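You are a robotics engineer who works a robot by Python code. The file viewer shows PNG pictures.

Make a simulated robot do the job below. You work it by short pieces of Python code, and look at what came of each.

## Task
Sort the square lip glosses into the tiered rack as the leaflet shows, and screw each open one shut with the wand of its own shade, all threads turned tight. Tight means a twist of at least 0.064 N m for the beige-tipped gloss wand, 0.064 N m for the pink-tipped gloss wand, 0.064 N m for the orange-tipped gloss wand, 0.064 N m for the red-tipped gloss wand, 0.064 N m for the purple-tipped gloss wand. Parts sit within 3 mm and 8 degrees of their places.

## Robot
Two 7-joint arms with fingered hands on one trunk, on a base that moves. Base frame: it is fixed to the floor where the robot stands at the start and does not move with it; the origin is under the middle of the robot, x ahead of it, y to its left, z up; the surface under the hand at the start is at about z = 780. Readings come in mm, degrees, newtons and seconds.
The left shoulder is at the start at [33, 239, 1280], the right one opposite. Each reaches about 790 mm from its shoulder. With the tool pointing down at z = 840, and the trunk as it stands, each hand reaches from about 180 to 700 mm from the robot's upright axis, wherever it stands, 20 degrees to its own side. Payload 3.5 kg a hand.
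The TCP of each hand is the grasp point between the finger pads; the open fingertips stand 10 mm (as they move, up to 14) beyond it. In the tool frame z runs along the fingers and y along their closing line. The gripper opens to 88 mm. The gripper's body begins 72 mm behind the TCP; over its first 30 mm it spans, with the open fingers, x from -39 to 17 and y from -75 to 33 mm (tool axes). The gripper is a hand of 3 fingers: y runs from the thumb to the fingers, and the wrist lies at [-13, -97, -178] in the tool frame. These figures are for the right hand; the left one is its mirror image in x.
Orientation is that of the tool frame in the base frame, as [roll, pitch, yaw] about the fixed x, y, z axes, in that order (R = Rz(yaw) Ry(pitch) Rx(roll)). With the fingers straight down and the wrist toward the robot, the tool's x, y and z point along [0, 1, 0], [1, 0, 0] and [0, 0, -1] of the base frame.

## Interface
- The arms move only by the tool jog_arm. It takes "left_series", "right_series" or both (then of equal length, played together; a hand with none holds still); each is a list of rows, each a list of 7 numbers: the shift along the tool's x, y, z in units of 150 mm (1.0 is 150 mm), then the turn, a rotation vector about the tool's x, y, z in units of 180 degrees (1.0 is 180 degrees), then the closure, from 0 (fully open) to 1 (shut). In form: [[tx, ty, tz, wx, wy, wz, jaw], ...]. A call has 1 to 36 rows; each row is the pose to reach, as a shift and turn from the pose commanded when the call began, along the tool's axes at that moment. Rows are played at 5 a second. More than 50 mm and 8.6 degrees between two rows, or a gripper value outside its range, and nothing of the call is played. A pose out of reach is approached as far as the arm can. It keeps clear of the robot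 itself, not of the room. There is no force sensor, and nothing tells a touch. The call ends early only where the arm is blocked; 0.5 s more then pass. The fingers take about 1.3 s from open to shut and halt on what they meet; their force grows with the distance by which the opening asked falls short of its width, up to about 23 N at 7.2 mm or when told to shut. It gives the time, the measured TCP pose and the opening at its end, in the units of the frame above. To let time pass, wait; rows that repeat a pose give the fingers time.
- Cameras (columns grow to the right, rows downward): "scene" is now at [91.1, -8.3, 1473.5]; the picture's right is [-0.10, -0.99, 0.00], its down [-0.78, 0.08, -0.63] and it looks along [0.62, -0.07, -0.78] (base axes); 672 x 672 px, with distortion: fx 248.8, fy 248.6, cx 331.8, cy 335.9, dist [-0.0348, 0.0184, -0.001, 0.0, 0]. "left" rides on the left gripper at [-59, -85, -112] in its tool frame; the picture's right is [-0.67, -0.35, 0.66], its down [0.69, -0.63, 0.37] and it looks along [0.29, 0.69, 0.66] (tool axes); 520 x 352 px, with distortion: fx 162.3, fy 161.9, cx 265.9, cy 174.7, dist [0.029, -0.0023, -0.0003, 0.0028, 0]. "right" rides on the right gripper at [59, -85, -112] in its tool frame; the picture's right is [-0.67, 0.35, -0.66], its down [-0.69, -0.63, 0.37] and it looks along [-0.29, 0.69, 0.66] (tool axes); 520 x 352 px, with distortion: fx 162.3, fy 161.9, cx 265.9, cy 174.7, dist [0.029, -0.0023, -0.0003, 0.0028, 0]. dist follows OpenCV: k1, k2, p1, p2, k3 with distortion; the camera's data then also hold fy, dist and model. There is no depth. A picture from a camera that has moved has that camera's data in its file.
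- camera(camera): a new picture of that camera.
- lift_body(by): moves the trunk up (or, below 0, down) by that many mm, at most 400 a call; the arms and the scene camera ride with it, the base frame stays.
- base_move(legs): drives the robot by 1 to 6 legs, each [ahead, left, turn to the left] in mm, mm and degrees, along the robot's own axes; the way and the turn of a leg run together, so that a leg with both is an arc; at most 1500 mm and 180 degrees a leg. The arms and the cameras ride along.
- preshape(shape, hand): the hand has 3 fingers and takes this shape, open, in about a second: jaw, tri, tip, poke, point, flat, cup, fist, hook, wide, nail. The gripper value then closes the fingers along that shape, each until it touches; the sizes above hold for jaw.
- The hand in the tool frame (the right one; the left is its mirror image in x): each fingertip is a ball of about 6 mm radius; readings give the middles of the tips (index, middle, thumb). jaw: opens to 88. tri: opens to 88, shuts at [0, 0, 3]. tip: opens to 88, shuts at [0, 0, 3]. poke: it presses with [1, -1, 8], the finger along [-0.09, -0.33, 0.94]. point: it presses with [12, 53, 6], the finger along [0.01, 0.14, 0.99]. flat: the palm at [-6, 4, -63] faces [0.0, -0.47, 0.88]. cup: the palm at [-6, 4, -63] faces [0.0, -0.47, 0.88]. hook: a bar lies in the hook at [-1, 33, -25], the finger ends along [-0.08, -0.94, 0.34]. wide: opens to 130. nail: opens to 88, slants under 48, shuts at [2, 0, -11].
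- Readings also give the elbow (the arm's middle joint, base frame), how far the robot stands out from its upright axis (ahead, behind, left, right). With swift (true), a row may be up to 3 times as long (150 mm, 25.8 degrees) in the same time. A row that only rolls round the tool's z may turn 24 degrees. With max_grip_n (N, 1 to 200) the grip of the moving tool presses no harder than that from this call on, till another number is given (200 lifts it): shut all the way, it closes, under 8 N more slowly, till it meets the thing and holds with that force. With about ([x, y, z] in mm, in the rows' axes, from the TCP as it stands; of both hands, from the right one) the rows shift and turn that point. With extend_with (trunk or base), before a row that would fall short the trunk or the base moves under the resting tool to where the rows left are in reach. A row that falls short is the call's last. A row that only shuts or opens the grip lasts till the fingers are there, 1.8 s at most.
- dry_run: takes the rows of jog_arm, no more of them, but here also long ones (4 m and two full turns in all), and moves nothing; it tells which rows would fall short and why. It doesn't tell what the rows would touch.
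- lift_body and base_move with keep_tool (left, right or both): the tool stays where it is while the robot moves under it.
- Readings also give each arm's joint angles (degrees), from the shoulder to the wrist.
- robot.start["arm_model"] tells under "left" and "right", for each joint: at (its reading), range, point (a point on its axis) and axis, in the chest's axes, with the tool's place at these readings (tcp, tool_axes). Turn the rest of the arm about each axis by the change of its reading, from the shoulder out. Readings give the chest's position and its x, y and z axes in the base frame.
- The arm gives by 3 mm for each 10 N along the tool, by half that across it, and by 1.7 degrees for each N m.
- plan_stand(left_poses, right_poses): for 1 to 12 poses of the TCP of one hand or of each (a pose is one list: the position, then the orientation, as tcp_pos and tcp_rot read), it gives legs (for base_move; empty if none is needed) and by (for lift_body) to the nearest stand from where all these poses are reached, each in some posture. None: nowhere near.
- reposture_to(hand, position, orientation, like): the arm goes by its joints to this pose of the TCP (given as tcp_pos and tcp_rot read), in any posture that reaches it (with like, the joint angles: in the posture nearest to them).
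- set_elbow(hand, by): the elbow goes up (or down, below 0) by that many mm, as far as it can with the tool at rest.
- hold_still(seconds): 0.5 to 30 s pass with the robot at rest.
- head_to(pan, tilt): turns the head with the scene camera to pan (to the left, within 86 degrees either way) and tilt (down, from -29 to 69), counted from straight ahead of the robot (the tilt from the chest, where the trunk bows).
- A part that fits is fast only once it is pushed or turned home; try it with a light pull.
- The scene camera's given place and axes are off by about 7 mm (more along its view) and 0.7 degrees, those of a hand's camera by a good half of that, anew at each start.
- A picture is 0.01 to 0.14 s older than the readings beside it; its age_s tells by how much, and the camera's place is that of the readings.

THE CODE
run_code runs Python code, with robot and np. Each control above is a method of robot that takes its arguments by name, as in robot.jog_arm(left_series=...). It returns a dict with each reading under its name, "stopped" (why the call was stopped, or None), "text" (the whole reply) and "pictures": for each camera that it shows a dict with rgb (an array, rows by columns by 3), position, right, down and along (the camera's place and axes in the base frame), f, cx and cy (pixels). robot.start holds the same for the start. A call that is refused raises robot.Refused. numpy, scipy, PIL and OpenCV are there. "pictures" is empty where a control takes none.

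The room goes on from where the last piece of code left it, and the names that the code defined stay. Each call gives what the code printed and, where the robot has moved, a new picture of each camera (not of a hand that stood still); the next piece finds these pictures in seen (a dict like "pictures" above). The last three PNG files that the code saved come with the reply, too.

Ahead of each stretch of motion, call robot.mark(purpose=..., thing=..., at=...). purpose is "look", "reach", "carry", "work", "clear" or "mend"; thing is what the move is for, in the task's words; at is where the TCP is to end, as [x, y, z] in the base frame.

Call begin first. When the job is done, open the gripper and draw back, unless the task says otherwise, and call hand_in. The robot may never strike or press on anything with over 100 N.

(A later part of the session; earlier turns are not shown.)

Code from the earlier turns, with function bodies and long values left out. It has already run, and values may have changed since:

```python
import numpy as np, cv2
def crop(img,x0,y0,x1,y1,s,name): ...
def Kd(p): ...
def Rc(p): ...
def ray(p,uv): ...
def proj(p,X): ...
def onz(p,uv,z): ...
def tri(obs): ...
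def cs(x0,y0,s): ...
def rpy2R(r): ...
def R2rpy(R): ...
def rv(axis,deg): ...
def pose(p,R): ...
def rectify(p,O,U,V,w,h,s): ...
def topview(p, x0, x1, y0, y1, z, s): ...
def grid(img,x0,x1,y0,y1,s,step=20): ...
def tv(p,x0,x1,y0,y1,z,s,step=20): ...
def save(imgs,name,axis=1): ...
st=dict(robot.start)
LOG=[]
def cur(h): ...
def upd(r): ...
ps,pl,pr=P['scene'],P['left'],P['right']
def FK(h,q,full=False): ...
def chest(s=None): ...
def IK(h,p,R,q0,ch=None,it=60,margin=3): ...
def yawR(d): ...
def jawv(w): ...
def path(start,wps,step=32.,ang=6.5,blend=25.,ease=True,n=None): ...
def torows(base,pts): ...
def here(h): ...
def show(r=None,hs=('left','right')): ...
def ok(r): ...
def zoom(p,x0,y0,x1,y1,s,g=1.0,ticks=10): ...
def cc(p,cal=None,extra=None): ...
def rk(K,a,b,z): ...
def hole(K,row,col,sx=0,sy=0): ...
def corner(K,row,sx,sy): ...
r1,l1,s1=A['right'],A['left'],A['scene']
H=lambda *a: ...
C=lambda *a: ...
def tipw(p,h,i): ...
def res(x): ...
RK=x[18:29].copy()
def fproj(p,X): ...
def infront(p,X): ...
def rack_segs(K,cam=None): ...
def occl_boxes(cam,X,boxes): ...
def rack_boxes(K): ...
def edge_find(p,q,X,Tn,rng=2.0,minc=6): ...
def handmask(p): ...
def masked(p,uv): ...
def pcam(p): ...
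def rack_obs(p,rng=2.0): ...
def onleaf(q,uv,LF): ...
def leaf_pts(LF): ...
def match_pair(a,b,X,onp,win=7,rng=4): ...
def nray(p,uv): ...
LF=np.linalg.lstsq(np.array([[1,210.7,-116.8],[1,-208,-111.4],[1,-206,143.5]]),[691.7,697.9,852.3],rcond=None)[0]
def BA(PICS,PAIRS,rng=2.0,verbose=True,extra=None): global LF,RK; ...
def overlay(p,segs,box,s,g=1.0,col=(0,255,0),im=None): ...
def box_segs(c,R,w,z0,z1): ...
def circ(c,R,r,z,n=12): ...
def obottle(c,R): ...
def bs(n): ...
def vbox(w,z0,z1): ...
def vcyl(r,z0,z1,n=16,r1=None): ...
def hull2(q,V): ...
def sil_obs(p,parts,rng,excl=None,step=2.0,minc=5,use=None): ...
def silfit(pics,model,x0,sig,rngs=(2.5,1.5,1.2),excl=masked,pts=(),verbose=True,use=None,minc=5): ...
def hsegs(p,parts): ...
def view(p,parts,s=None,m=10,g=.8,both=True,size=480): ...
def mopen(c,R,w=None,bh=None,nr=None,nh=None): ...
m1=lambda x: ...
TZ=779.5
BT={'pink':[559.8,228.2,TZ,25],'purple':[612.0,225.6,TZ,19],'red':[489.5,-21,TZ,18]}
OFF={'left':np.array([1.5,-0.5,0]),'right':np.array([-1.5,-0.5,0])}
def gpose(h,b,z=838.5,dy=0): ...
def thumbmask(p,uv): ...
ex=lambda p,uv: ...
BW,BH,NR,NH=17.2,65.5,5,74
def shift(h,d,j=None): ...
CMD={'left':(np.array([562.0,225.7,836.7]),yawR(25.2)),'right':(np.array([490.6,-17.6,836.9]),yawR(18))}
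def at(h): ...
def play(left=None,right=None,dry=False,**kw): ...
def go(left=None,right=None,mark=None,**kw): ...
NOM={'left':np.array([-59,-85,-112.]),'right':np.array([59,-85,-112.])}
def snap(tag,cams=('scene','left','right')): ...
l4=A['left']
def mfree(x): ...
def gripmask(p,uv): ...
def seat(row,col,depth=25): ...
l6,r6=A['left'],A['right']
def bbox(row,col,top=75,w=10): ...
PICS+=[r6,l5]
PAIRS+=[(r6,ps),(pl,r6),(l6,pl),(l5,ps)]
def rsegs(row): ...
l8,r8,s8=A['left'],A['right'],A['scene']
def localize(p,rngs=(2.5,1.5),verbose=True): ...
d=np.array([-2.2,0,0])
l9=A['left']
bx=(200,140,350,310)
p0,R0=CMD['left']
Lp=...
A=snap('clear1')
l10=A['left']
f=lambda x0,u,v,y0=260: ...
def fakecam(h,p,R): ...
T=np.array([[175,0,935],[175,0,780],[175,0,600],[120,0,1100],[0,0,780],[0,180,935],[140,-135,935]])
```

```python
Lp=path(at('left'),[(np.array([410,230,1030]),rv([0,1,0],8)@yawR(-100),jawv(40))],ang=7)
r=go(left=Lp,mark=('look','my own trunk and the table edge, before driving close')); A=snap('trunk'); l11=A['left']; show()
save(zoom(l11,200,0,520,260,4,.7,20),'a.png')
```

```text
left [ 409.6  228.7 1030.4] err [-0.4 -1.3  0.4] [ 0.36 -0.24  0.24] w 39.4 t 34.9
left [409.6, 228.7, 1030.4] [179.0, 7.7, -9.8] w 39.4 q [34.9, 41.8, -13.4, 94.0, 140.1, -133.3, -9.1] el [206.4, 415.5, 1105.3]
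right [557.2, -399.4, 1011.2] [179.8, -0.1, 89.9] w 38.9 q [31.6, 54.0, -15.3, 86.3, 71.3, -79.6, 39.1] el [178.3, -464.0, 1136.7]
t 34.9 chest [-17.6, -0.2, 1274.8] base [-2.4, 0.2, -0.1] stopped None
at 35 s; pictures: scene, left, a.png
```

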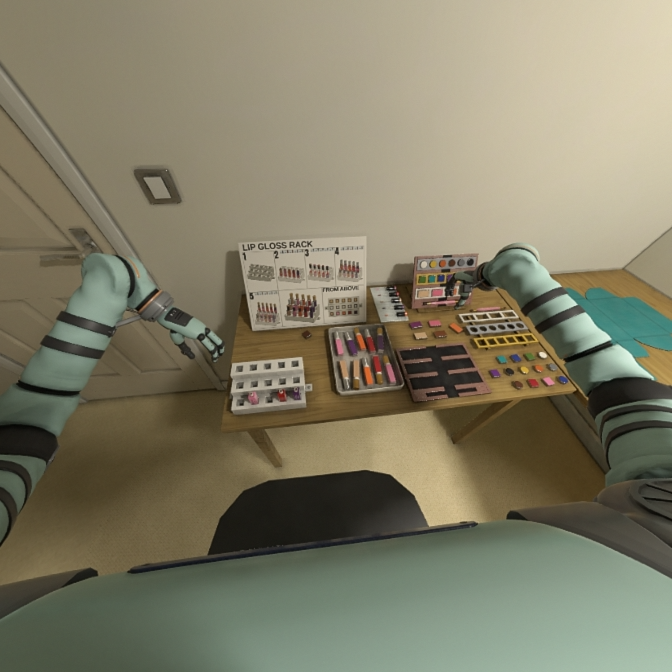

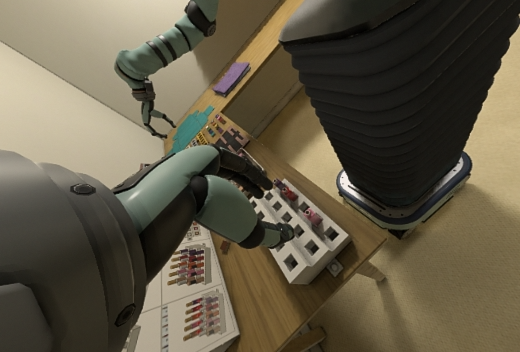

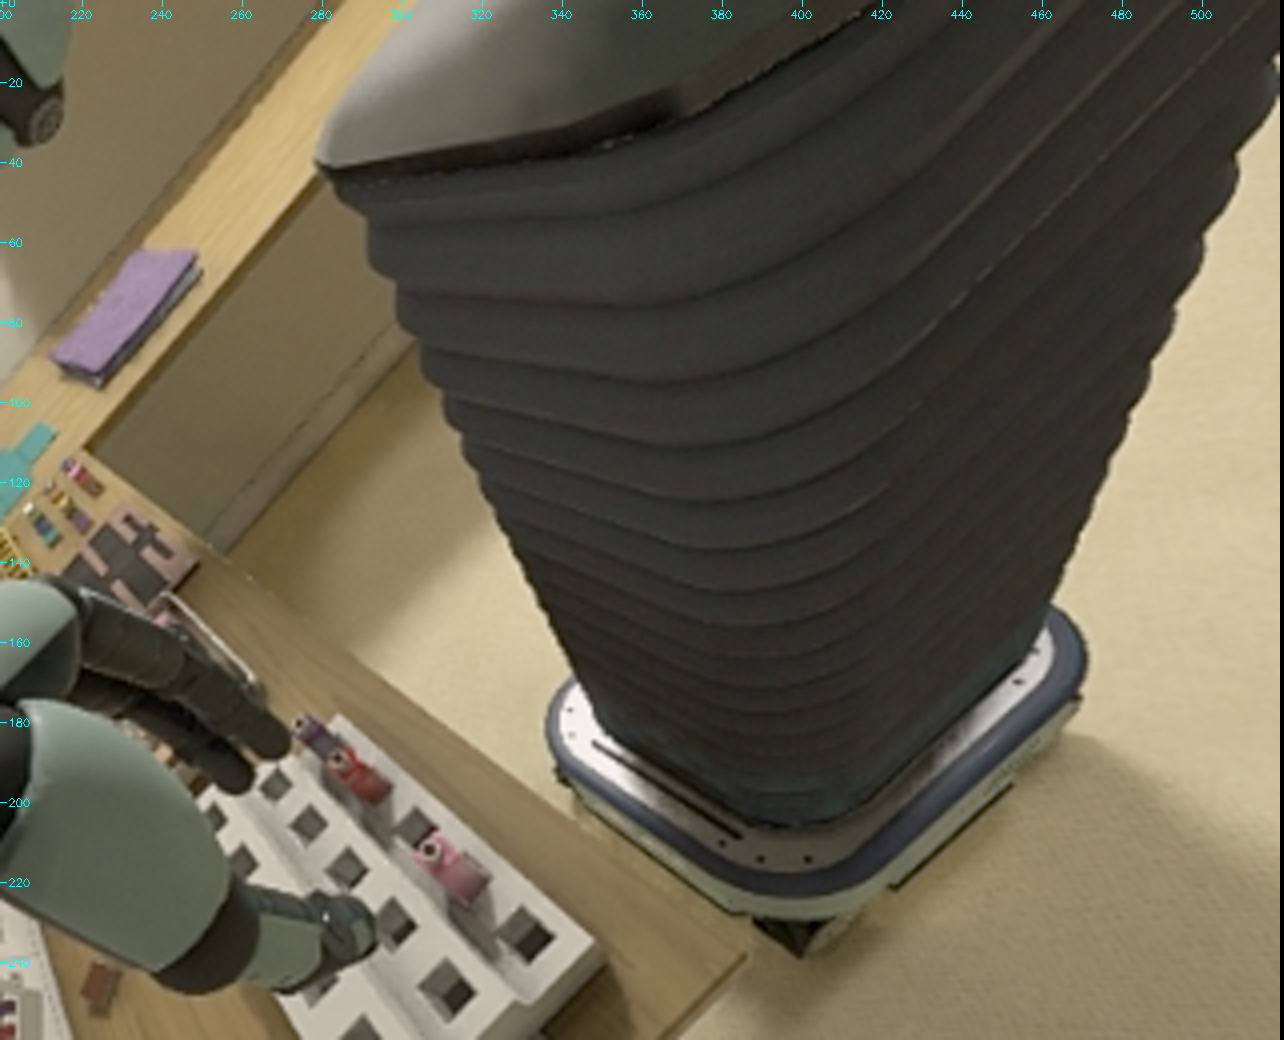

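```python
q=pcam(s8); O0=np.array([[60,532],[193,505],[300,402],[335,275],[335,-237],[300,-362],[193,-460],[60,-490]],float)
segs=[]
im=None
for z,col in((1100,(255,0,0)),(1050,(0,255,0)),(1000,(0,128,255))):
    k=(q['position'][2]-z)/q['position'][2]; Q=np.c_[q['position'][:2]+(O0-q['position'][:2])*k,np.full(len(O0),z)]; print(z,Q[:,:2].round().tolist())
    im=overlay(l11,list(zip(Q,Q[1:])),(200,0,520,260),4,.7,col,im)
def rrect(a,b,r,z,c=(0,0)):
    return np.array([[c[0]+sx*(a-r)+r*np.cos(t),c[1]+sy*(b-r)+r*np.sin(t),z] for (sx,sy),t0 in(((1,1),0),((-1,1),90),((-1,-1),180),((1,-1),270)) for t in np.radians(t0+np.arange(0,91,22.5))])
for z in(240,500,780,900):
    Q=rrect(150,125,70,z); im=overlay(l11,list(zip(Q,np.roll(Q,1,0))),(200,0,520,260),4,.7,(255,255,0),im)
save(im,'a.png')
```

```text
1100 [[77.0, 127.0], [111.0, 120.0], [138.0, 94.0], [147.0, 62.0], [147.0, -68.0], [138.0, -100.0], [111.0, -125.0], [77.0, -133.0]]
1050 [[76.0, 146.0], [115.0, 138.0], [145.0, 108.0], [155.0, 72.0], [155.0, -76.0], [145.0, -112.0], [115.0, -140.0], [76.0, -149.0]]
1000 [[75.0, 164.0], [118.0, 155.0], [153.0, 122.0], [164.0, 81.0], [164.0, -84.0], [153.0, -124.0], [118.0, -155.0], [75.0, -165.0]]
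at 35 s; pictures: a.png
```

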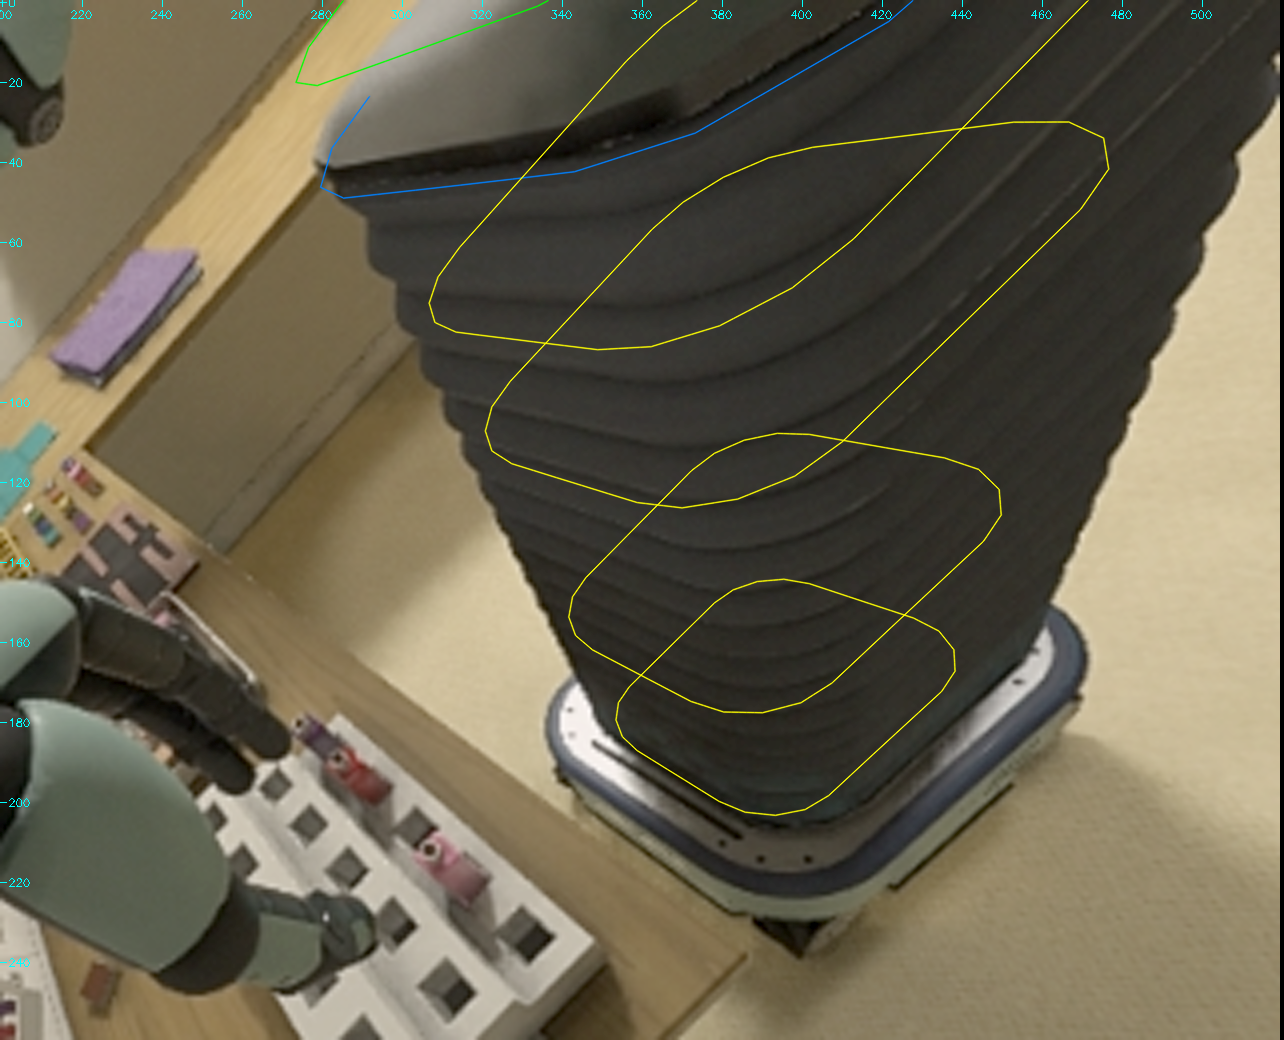

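```python
def basepose(s=None): return np.array((s or st)['robot x, y, heading'],float)
def leg_to(t,b=None):
    b=basepose() if b is None else np.array(b,float); th=t[2]-b[2]; h=np.radians(th)/2
    d=rv([0,0,1],-(b[2]+th/2))[:2,:2]@(np.array(t[:2])-b[:2])/(np.sin(h)/h if abs(h)>1e-6 else 1)
    return [float(d[0]),float(d[1]),float(th)]
def resync(hs=('left','right')):
    for h in hs: CMD[h]=cur(h)
def drive(targets,mark,**kw):
    legs=[];b=basepose()
    for t in targets: legs.append(leg_to(t,b)); b=t
    robot.mark(purpose=mark[0],thing=mark[1],at=[float(x) for x in mark[2]])
    r=upd(robot.base_move(legs=legs,**kw)); resync(); print('legs',np.round(legs,1),'->',st['robot x, y, heading'],r['stopped']); return r
r=drive([[115,-500,32]],('reach','open beige gloss',[877,-763,840])); print(r['text'])
r=upd(robot.head_to(pan=-45,tilt=49)); A=snap('corner'); s12,r12,l12=A['scene'],A['right'],A['left']
```

```text
legs [[ -24.9 -520.    32.1]] -> [121.7, -508.1, 31.4] None
t: 38.1
left_tcp_pos: [347.2, -98.5, 1030.4]
left_tcp_rot: [178.7, 7.6, 21.3]
left_grip_width: 39.4
left_shape: jaw
left_fingertips: [[-5.3, 26.2, 3.0], [8.8, 25.9, 2.5], [-0.3, -25.5, 2.6]]
left_joint angles: [34.8, 41.8, -13.4, 94.0, 140.1, -133.2, -9.2]
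left_elbow: [79.1, -49.8, 1107.2]
right_tcp_pos: [801.4, -560.9, 1011.8]
right_tcp_rot: [179.7, 0.0, 121.3]
right_grip_width: 38.9
right_shape: jaw
right_fingertips: [[5.0, 26.0, 3.7], [-9.0, 26.3, 3.7], [0.3, -26.6, 2.3]]
right_joint angles: [31.7, 54.0, -15.3, 86.3, 71.3, -79.7, 39.1]
right_elbow: [510.6, -812.3, 1137.3]
trunk travel left (down, up): [-350.0, 105.0]
robot x, y, heading: [121.7, -508.1, 31.4]
stands out: [612.0, 240.0, 493.0, 535.0]
chest position: [103.5, -518.0, 1274.4]
chest axes: [[0.8533, 0.5203, -0.0337], [-0.5207, 0.8538, -0.0014], [0.028, 0.0187, 0.9994]]
head pan, tilt: [-5.9, 49.4]
at 40 s; pictures: scene, right, left
```

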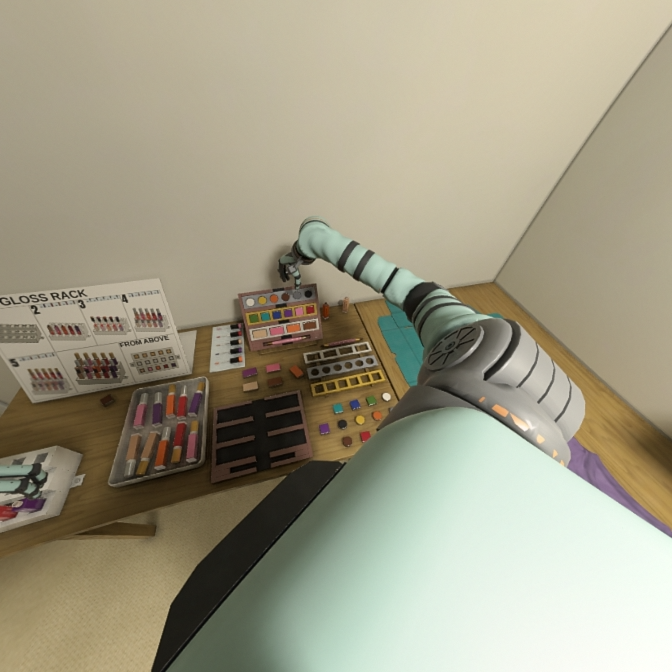

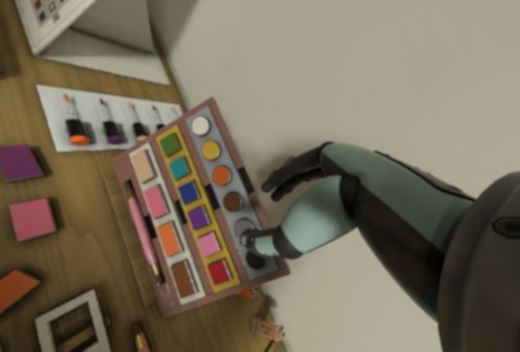

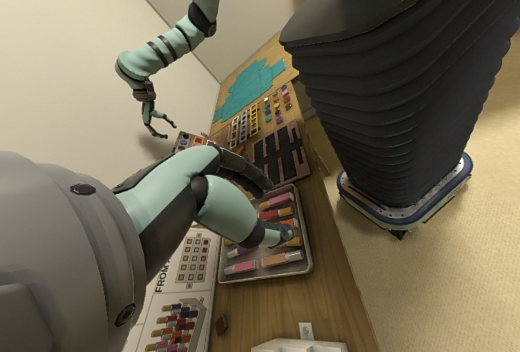

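```python
save(zoom(s12,290,270,370,350,14,.9),'a.png'); save(zoom(r12,200,240,310,352,10,.8),'b.png')
for p in(s12,l12):
    p['sig']=np.r_[3,3,3,.4,.4,.4]
for a,b in((s12,ps),(pl,s12),(pl,l12),(l8,l12)):
    m=match_pair(a,b,leaf_pts(LF),lambda q,uv:onleaf(q,uv,LF))
    if m is not None: d=m[1]-fproj(pcam(b),onleaf(pcam(a),m[0],LF)); print(len(d),d.mean(0),d.std(0))
save([tv(pcam(s12),660,930,-420,-230,787,3.5),tv(pcam(r12),660,930,-420,-230,787,3.5)],'c.png')
```

```text
64 [0.47 0.29] [0.19 0.16]
62 [-0.92 -0.21] [0.22 0.14]
7 [ 0.89 -1.  ] [0.13 0.09]
7 [ 0.68 -1.33] [0.1  0.11]
at 40 s; pictures: a.png, b.png, c.png
```

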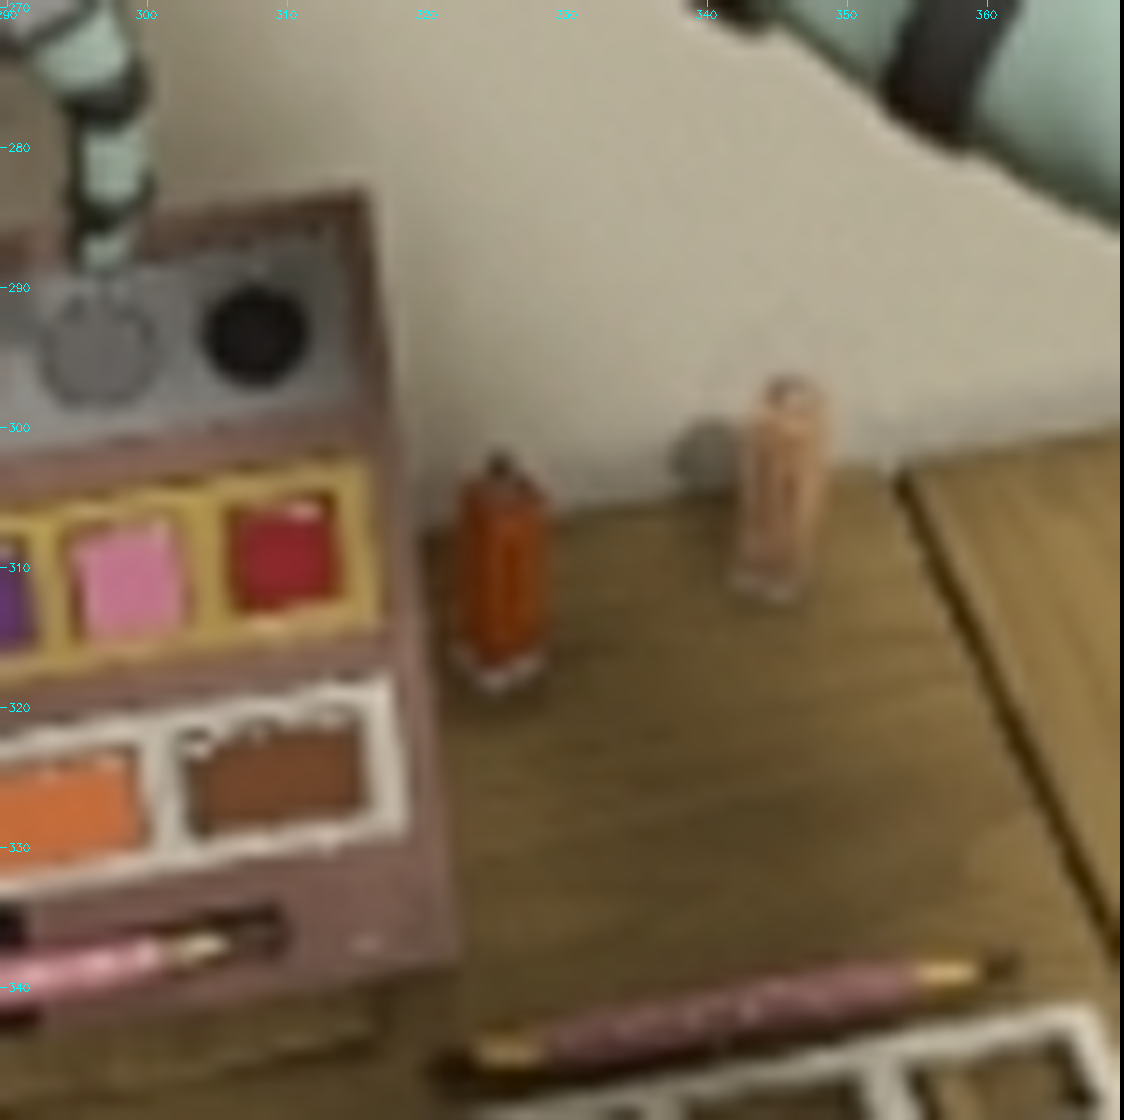

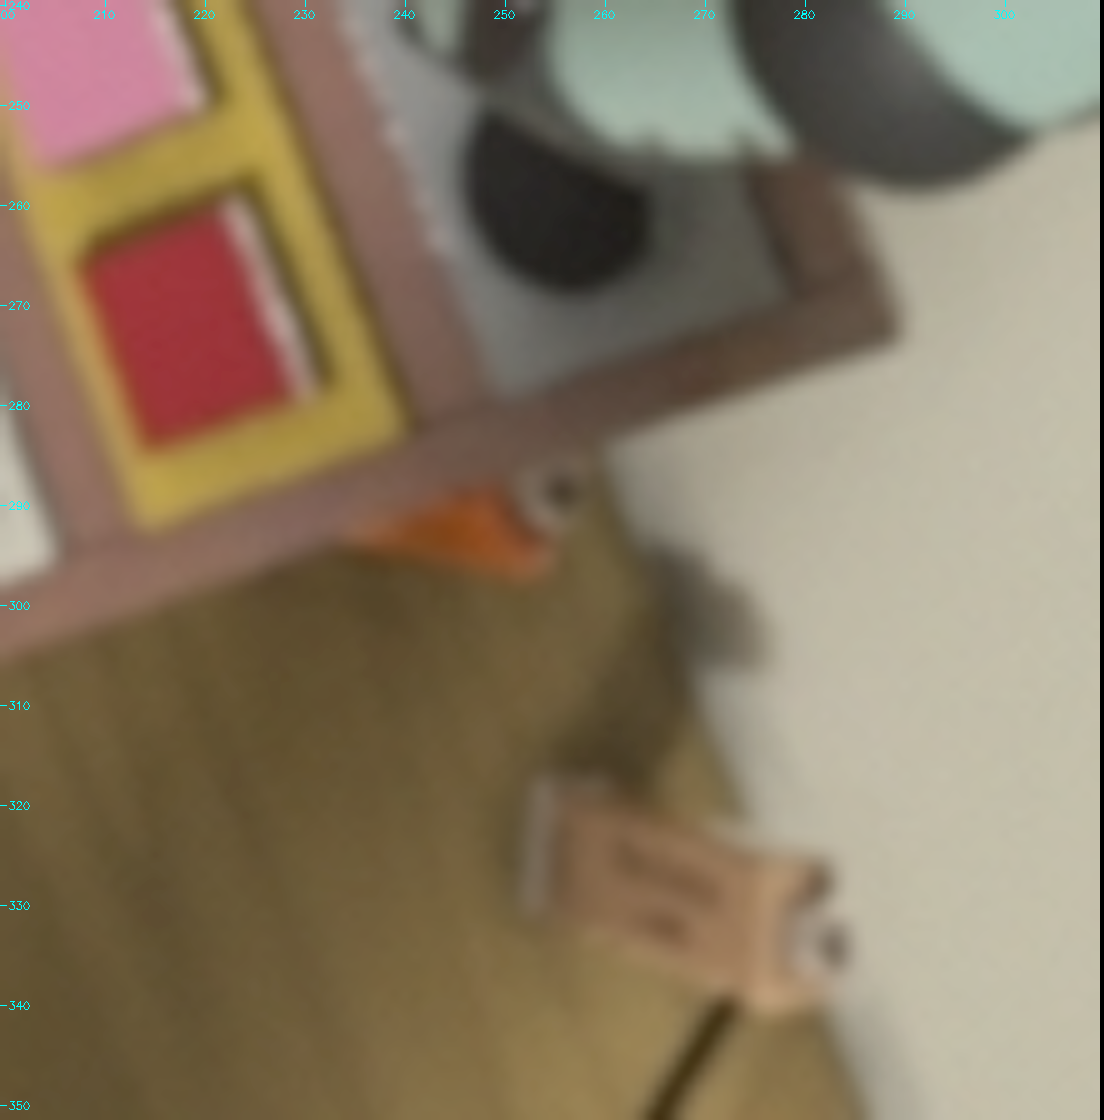

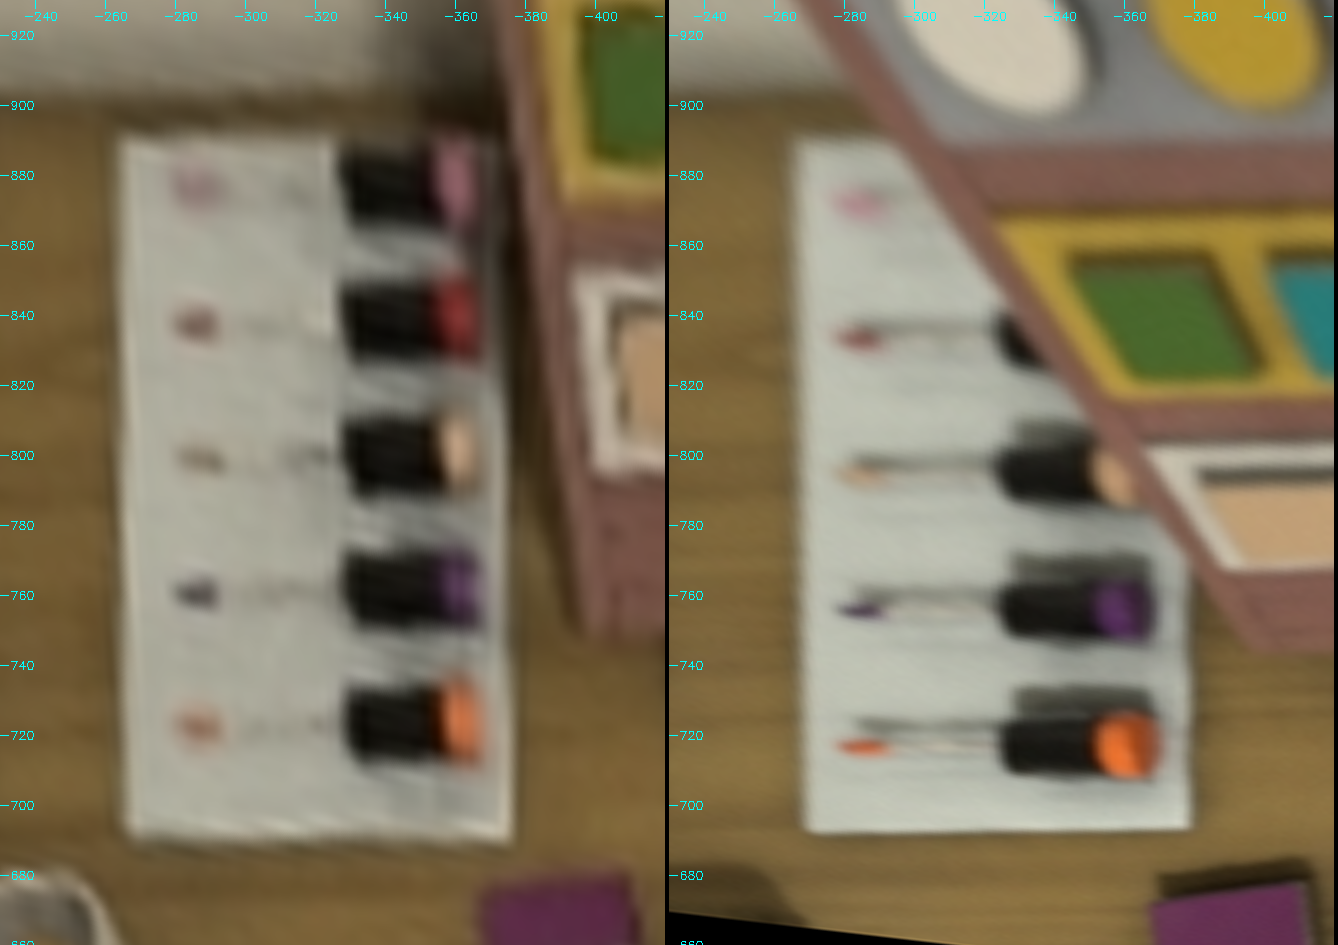

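```python
s12['sig']=np.r_[.7,.7,.7,.12,.12,.12]; l12['sig']=np.r_[1,1,1,.15,.15,.15]; l11['boxes']=l10['boxes']=[bbox(0,1),bbox(0,3),bbox(0,4)]
PICS+=[l10,l11,l8]; PAIRS+=[(s12,ps),(pl,s12),(l8,l12),(l10,ps),(l8,s12),(r8,s12),(l8,ps),(l11,l10)]
BA(PICS,PAIRS,2.5,verbose=False);BA(PICS,PAIRS,1.5); print(s12['dx'],l11['dx'],l12['dx'])
Z=cs(290,270,14);Y=cs(200,240,10)
print('orange',*tri([(pcam(s12),Z(500,463)),(pcam(r12),Y(561,489))]));print('beige',*tri([(pcam(s12),Z(793,381)),(pcam(r12),Y(832,945)),(pcam(s1),[488.7,270.7])]))
print('pal TR',*tri([(pcam(s12),Z(366,188)),(pcam(r12),Y(903,340)),(pcam(s1),[478,253.2])]))
print('pal BR',*tri([(pcam(s12),Z(461,968)),(pcam(s1),[469.5,303.8]),(pcam(r12),[165,318])]))
print('back edge',onz(pcam(r12),[Y(605,445),Y(750,830),Y(865,1110),[165,64],[180,103]],TZ),onz(pcam(s12),[Z(425,535),Z(900,467)],TZ))
print('shadow top on wall',*tri([(pcam(s12),Z(700,425)),(pcam(r12),Y(745,600))]))
nomask=lambda p,uv:np.zeros(len(uv),bool)
m2=lambda x:mopen(x[:3],rv([0,0,1],x[3]))
BT['beige']=list(silfit([r12,s12],m2,[875,-758,TZ,20],[5,5,1,20],excl=nomask,rngs=(3,2,1.5)))
BT['orange']=list(silfit([s12],m2,[858,-680,TZ,30],[5,5,1,20],excl=nomask,rngs=(3,2,1.5),pts=[(r12,lambda x:x[:3]+[0,0,NH-1],Y(561,489),.4)]))
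save([view(p,m2(BT[n]),size=350) for n in('beige','orange') for p in(r12,s12)],'a.png')
save([zoom(l11,105,30,195,150,8,.8),zoom(A['scene'],265,210,345,300,8,.8)],'b.png')
s11=[p for p in LOG if p['tag']=='trunk' and p['cam']=='scene'][0]; save(zoom(s11,75,245,240,375,8,.8),'c.png')
```

```text
[[ 0.93  6.13 -6.62  0.36  0.51 -0.51]
 [-1.86 -0.95 -0.68  0.06  0.33  0.  ]
 [ 0.5   0.12  8.05  0.62 -0.44  0.39]]
RK [443.58 129.37   1.12  42.31  40.05 813.77  22.09  10.01 102.25  62.96  63.42] LF [761.31  -0.02   0.58]
[(119, 0.44), (186, 0.74), (81, 0.55), (70, 0.61), (206, 0.71), (34, 0.46), (131, 0.82), (127, 0.67), (99, 0.71), (128, 0.65), (99, 0.47), (52, 0.62), (51, 0.61), (140, 0.35), (102, 0.41), (26, 0.23), (18, 0.36), (64, 0.46), (104, 0.31), (52, 0.35), (10, 0.23), (12, 0.3), (76, 0.41), (70, 0.44), (48, 0.28), (54, 0.4), (40, 0.38), (26, 0.21), (64, 0.57), (62, 0.53), (18, 0.34), (42, 0.44), (142, 0.48), (124, 0.32), (16, 0.33), (120, 0.39), (82, 0.37), (24, 0.46), (86, 0.35), (22, 0.22), (8, 0.91), (18, 0.93), (102, 0.78)]
sd [1.12 1.56 1.18 0.12 0.1  0.1  0.58 0.48 0.72 0.08 0.08 0.07 0.66 0.62 0.8  0.1  0.08 0.08 0.47 0.37 0.09 0.07 0.06 0.8  0.09 0.02 0.15 0.11 0.11]
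[ 0.15  0.17 -0.06  0.03  0.04 -0.01] [-0.    0.16 -0.04 -0.03  0.04 -0.04] [-0.69  0.11 -0.02 -0.02 -0.11  0.08]
orange [ 859.65 -683.33  857.11] [array([-0.1,  0.1]), array([0.2, 0.1])]
beige [ 880.57 -769.49  852.08] [array([-0.1,  0.2]), array([ 0.1, -1.6]), array([ 0.5, -0. ])]
pal TR [ 845.55 -646.73  962.88] [array([0.1, 0. ]), array([-0.1, -1. ]), array([0.2, 0. ])]
pal BR [ 750.36 -650.07  790.01] [array([ 0. , -0.4]), array([0.6, 0.4]), array([ 0.3, -2.2])]
back edge [[ 919.93 -721.17  779.5 ]
 [ 918.99 -800.13  779.5 ]
 [ 920.5  -855.25  779.5 ]
 [ 898.56 -139.87  779.5 ]
 [ 897.39 -255.45  779.5 ]] [[ 917.34 -675.62  779.5 ]
 [ 918.02 -819.36  779.5 ]]
shadow top on wall [ 929.1  -759.3   795.31] [array([-0.2,  0.3]), array([0.6, 0.2])]
[ 876.75 -765.38  779.51   35.77] sd [1.2  1.47 0.96 2.3 ] n [9, 8] rms 1.23
[ 857.94 -671.03  779.5   -11.83] sd [4.92 1.3  1.   5.64] n [13] rms 5.05
at 40 s; pictures: a.png, b.png, c.png
```

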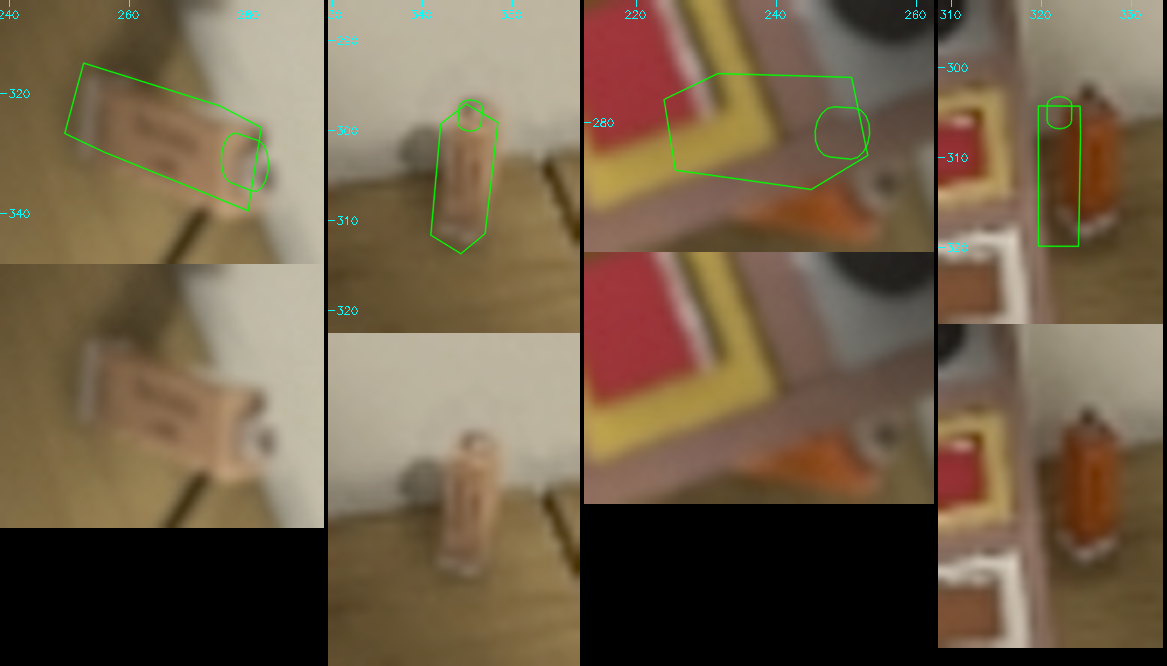

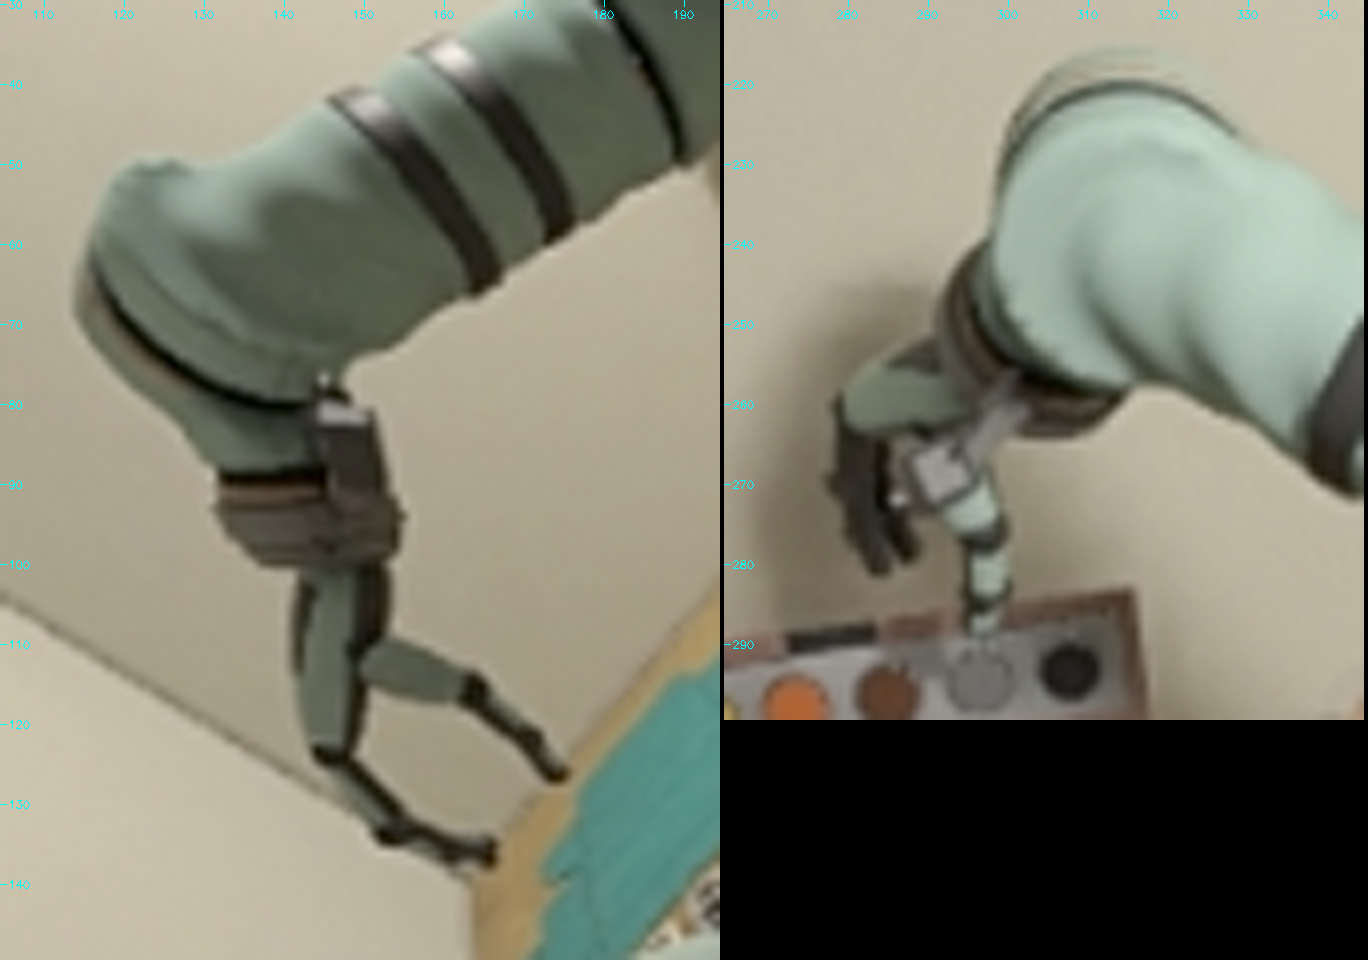

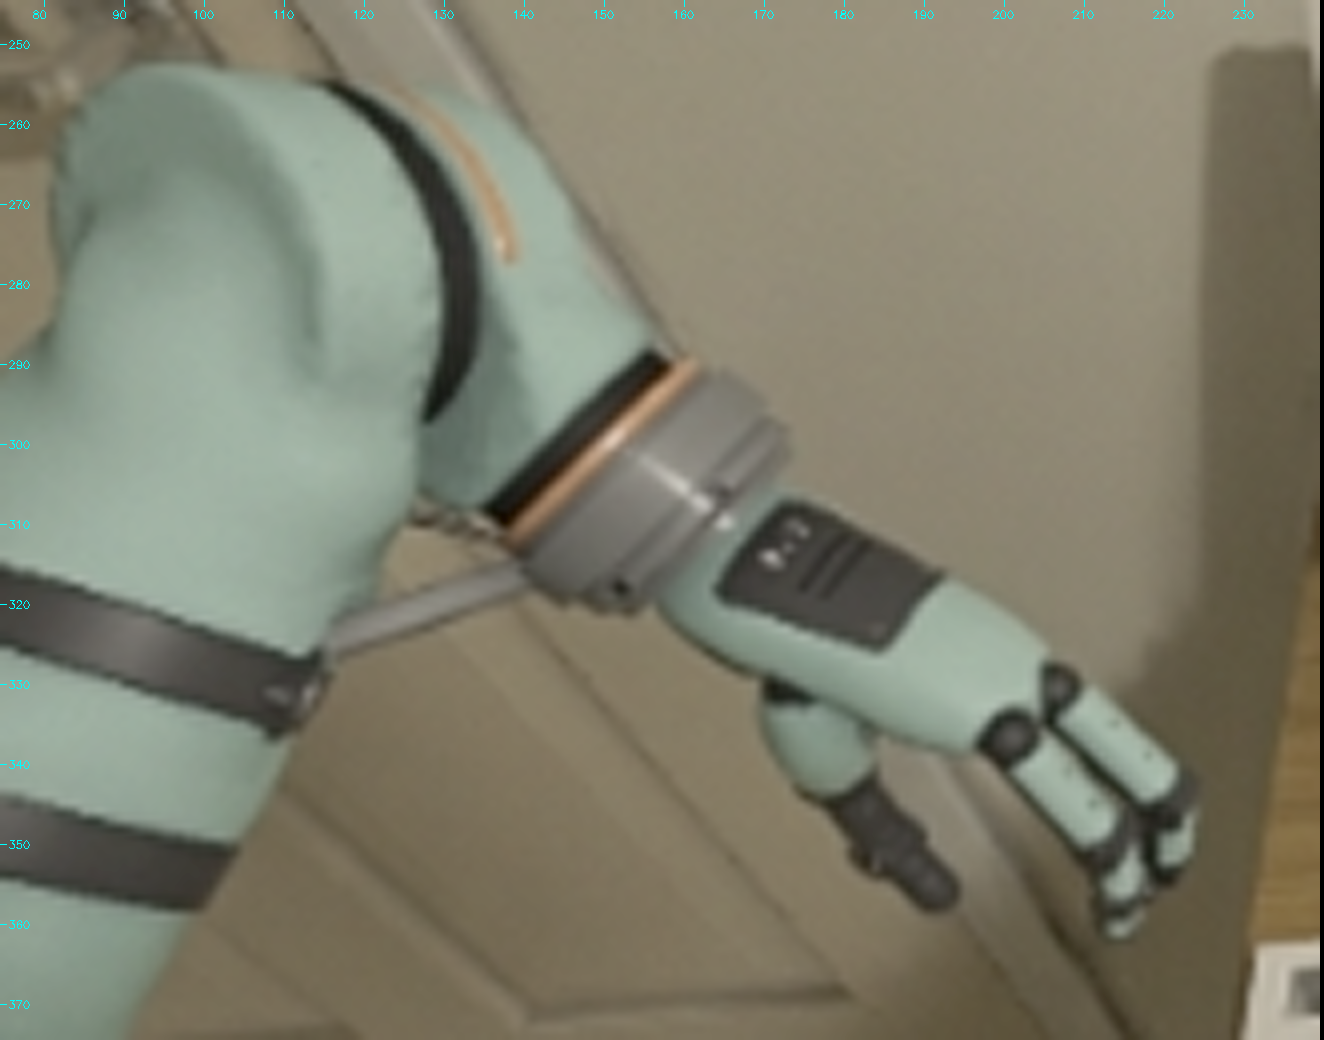

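```python
def intool(p,h,uv,x):
    s=p['st'];T=np.array(s[h+'_tcp_pos']);R=rpy2R(s[h+'_tcp_rot']);q=pcam(p); o=R.T@(q['position']-T); v=ray(q,uv)@R
    return o+v*((x-o[0])/v[:,0])[:,None]
F=cs(105,30,8)
for n,uv,x in(('tip',(487,853),5),('DIP',(448,850),6),('PIP',(388,832),8),('MCP',(325,752),10),('palm base',(335,570),-5),('th tip',(557,770),0),('th IP',(528,738),0),('th MCP',(473,688),2),('th CMC',(370,660),5),('flange a',(215,510),-13),('flange b',(403,520),-13),('wrist a',(75,285),-13),('wrist b',(150,155),-13),('wrist c',(335,365),-13),('cam',(350,420),59)):
    print(n,intool(l11,'right',[F(*uv)],x)[0].round())
F=cs(300,0,8); print('closed on 17')
for n,uv,x in(('tip',(570,465),5),('DIP',(470,445),7),('PIP',(372,340),9),('MCP',(300,40),10),('th tip',(790,415),0),('th IP',(835,310),0),('th MCP',(900,30),3)):
    print(n,intool(l4,'right',[F(*uv)],x+3)[0].round())
def tri_tool(h,obs):
    A_=np.zeros((3,3));b=np.zeros(3)
    for p,hh,uv in obs:
        s=p['st'];T=np.array(s[hh+'_tcp_pos']);R=rpy2R(s[hh+'_tcp_rot']);q=pcam(p); o=R.T@(q['position']-T); v=ray(q,[uv])[0]@R
        if hh!=h: o=o*[-1,1,1];v=v*[-1,1,1]
        M=np.eye(3)-np.outer(v,v);A_+=M;b+=M@o
    return np.linalg.solve(A_,b)
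F=cs(105,30,8);G=cs(75,245,8)
for n,a,b in(('MCP idx',(325,752),(1012,737)),('PIP idx',(388,832),(1105,853)),('th tip',(557,770),(935,890))): print(n,tri_tool('right',[(l11,'right',F(*a)),(s11,'left',G(*b))]))
```

```text
tip [ 5. 25.  4.]
DIP [ 6. 34. -9.]
PIP [  8.  41. -31.]
MCP [ 10.  24. -68.]
palm base [  -5.  -41. -103.]
th tip [  0. -28.   4.]
th IP [  0. -32. -13.]
th MCP [  2. -36. -42.]
th CMC [  5. -20. -76.]
flange a [ -13.  -30. -143.]
flange b [-13. -75. -97.]
wrist a [ -13.  -69. -208.]
wrist b [ -13. -123. -214.]
wrist c [ -13. -108. -143.]
cam [  59. -103. -130.]
closed on 17
tip [ 8. 10.  1.]
DIP [10. 21. -7.]
PIP [ 12.  29. -27.]
MCP [ 13.  24. -65.]
th tip [  3. -14.   3.]
th IP [  3. -20. -11.]
th MCP [  6. -29. -41.]
MCP idx [  9.84  24.08 -67.89]
PIP idx [ 14.71  38.2  -32.83]
th tip [ -0.62 -28.2    3.62]
at 40 s; pictures: none, as the robot has not moved
```

```python
def hand_caps(h,w):
    a=w/2+6; pip=29+(a-11)*0.72; tm=-29-(a-14)*0.55
    C_=[]
    for nm,xs in(('idx',(5,6,9,11)),('mid',(-9,-10,-12.5,-14))):
        J=[((xs[0],a,3),6),((xs[1],a+9.5-max(0,a-25)*.2,-8),6.5),((xs[2],pip,-29),7.5),((xs[3],24,-67),9.5)]
        C_+=[(nm+str(i),J[i],J[i+1]) for i in range(3)]
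    J=[((0,-a,2),6),((0,-a-5+max(0,a-25)*.2,-12),7),((3,tm,-42),9),((4,(tm-20)/2,-58),13),((5,-20,-76),12)]
    C_+=[('th'+str(i),J[i],J[i+1]) for i in range(4)]
    C_+=[('palm',((8,18,-69),12),((0,-38,-102),14)),('palm',((-12,18,-69),12),((-20,-38,-102),14))]
    ax=np.array([0,.602,.799]);u=np.array([0,.799,-.602]);c=np.array([-13,-53,-120.])
    ring=[c+22*(np.cos(t)*u+np.sin(t)*np.array([1,0,0])) for t in np.arange(9)*np.pi/4]
    C_+=[('flange',(ring[i],13),(ring[i+1],13)) for i in range(8)]
    C_+=[('wrist',((-13,-72,-145),31),((-13,-97,-178),47)),('cam',((59,-86,-113),15),((66,-103,-130),15)),('cam',((20,-60,-122),5),((60,-95,-122),5))]
    S_=[];N=[]
    for nm,(p0,r0),(p1,r1) in C_:
        p0=np.array(p0,float);p1=np.array(p1,float);n=int(np.linalg.norm(p1-p0)/(min(r0,r1)*.6))+2
        for t in np.linspace(0,1,n): S_.append(np.r_[p0+(p1-p0)*t,r0+(r1-r0)*t]);N.append(nm)
    S_=np.array(S_)
    if h=='left': S_[:,0]*=-1
    return S_,N
def box(c,R,hs): return ('b',np.array(c,float),np.array(R,float),np.array(hs,float))
def cyl(c,R,r,hl): return ('c',np.array(c,float),np.array(R,float),np.array([r,hl],float))
def sdist(o,X):
    t,c,R,hs=o; L_=(X-c)@R
    d=np.abs(L_)-hs if t=='b' else np.c_[np.hypot(L_[:,0],L_[:,1]),np.abs(L_[:,2])]-hs
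    return np.linalg.norm(np.maximum(d,0),axis=1)+np.minimum(d.max(1),0)
Rr_=rv([0,0,1],1.1)
def slab(a,b,c,th):  # corners a,b (bottom edge), c above a
    a,b,c=map(lambda v:np.array(v,float),(a,b,c)); u=b-a;v=c-a;v-=u*(u@v)/(u@u);n=np.cross(u,v);n/=np.linalg.norm(n)
    if n[0]<0:n=-n
    return box(a+u/2+v/2+n*th/2,np.array([u/np.linalg.norm(u),v/np.linalg.norm(v),n]).T,[np.linalg.norm(u)/2,np.linalg.norm(v)/2,th/2])
ENV={'table':box([630,-275,TZ-15],Rr_,[283,545,15]),'table2':box([300,-1200,TZ-15],Rr_,[620,385,15]),'wall':box([914+200,-260,1200],Rr_,[200,2000,1200]),
 'leaflet':slab([688,213,782],[697,-210,782],[845,216,1052],6),'leafstand':box([800,0,800],Rr_,[95,170,20]),'palette':slab([746,-398,788],[750,-650,788],[845,-397,963],14),'palstand':box([815,-524,800],Rr_,[60,100,20])}
for i,b in enumerate(rack_boxes(RK)): ENV['tier%d'%i]=box(*b)
def put_open(n,c,yaw):
    R=rv([0,0,1],yaw);c=np.array(c,float); ENV[n]=box(c+[0,0,BH/2],R,[8.6,8.6,BH/2]); ENV[n+'neck']=cyl(c+[0,0,70],R,5,4)
for n,col in(('pink',1),('red',3),('purple',4)): put_open('o_'+n,seat(0,col),1.1)
def clear(h,p,R,w,skip=(),el=None,top=3,extra=None):
    S_,N=hand_caps(h,w); X=np.array(p)+S_[:,:3]@R.T; r=S_[:,3]
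    if el is not None:
        wr=np.array(p)+R@np.array([-13 if h=='right' else 13,-97,-178.]); Xa=np.linspace(wr,el,10); X=np.r_[X,Xa]; r=np.r_[r,np.full(9,42),52]; N=N+['fore']*9+['elbow']
    if extra is not None:
        X=np.r_[X,np.array(p)+extra[:,:3]@R.T]; r=np.r_[r,extra[:,3]]; N=N+['held']*len(extra)
    out=[]
    for k,o in ENV.items():
        if any(k.startswith(s) for s in skip): continue
        d=sdist(o,X)-r; i=d.argmin(); out.append((round(float(d[i]),1),k,N[i]))
    return sorted(out)[:top]
BT['beige']=list(silfit([r12,s12],m2,[881,-770,TZ,15],[3,3,.5,15],excl=nomask,rngs=(2,1.5),minc=3,pts=[(r12,lambda x:x[:3]+[0,0,NH-1],Y(832,945),.5)]))
BT['orange']=list(silfit([s12],m2,[861,-685,TZ,35],[3,3,.5,15],excl=nomask,rngs=(1.5,1.2),minc=3,pts=[(r12,lambda x:x[:3]+[0,0,NH-1],Y(561,489),.4)]))
save([view(p,m2(BT[n]),size=350) for n in('beige','orange') for p in(r12,s12)],'a.png')
for n in('beige','orange'): put_open('o_'+n,BT[n][:3],BT[n][3])
for n in('beige','orange'):
  for dy in(0,90):
    for tilt in(0,20):
        R=yawR(BT[n][3]+dy); R=R@rv([0,1,0],-tilt if dy else tilt); p=np.r_[BT[n][:2],838]-R@OFF['right']
        q,e,el=IK('right',p,R,st['right_joint angles']); print(n,dy,tilt,R[:,2],q.round(),round(e,1),clear('right',p,R,32,skip=['o_'+n],el=el),clear('right',p+[0,0,70],R,32,skip=['o_'+n],top=1))
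```

```text
[ 880.35 -768.25  779.31   24.23] sd [0.59 0.63 0.6  3.86] n [21, 9] rms 1.29
[ 861.96 -684.96  779.54   41.95] sd [ 0.85  0.63  0.5  15.34] n [8] rms 0.32
beige 0 0 [ 0.  0. -1.] [ 40.  48. -16.  16.  95. -43. -36.] 9.8 [(-2.9, 'wall', 'mid1'), (49.5, 'table', 'idx0'), (57.3, 'table2', 'th0')] [(-2.9, 'wall', 'mid1')]
beige 0 20 [-0.14  0.31 -0.94] [ 39.  57. -57.  22. 157. -43. -41.] 41.7 [(-6.5, 'wall', 'mid1'), (47.1, 'table', 'mid0'), (58.1, 'table2', 'th0')] [(-6.5, 'wall', 'mid1')]
beige 90 0 [ 0.  0. -1.] [  46.   55.  -52.   18.  142.  -80. -104.] 98.1 [(-52.1, 'wall', 'wrist'), (32.7, 'o_orange', 'mid1'), (36.1, 'o_orangeneck', 'mid1')] [(-52.1, 'wall', 'wrist')]
beige 90 20 [ 0.31  0.14 -0.94] [  41.   56.  -47.   19.  150.  -73. -122.] 70.3 [(4.5, 'wall', 'wrist'), (34.2, 'o_orange', 'mid1'), (38.9, 'o_orangeneck', 'mid1')] [(4.5, 'wall', 'wrist')]
orange 0 0 [ 0.  0. -1.] [ 46.  42.  -7.  11.  93. -52. -52.] 2.2 [(17.2, 'wall', 'mid1'), (21.3, 'palette', 'palm'), (37.3, 'palstand', 'idx0')] [(8.9, 'palette', 'idx2')]
orange 0 20 [-0.23  0.25 -0.94] [ 43.  52. -55.  21. 152. -54. -46.] 39.1 [(9.4, 'wall', 'mid2'), (39.2, 'palstand', 'idx0'), (45.7, 'palette', 'palm')] [(9.4, 'wall', 'mid2')]
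orange 90 0 [ 0.  0. -1.] [  56.   33.   88.   18.    2. -104. -115.] 89.9 [(-58.7, 'wall', 'wrist'), (12.5, 'palette', 'mid2'), (34.8, 'palstand', 'mid0')] [(-58.7, 'wall', 'wrist')]
orange 90 20 [ 0.25  0.23 -0.94] [  47.   52.  -59.   20.  154.  -79. -127.] 66.8 [(-12.1, 'wall', 'wrist'), (12.8, 'palette', 'mid2'), (37.2, 'palstand', 'mid0')] [(-12.1, 'wall', 'wrist')]
at 40 s; pictures: a.png
```

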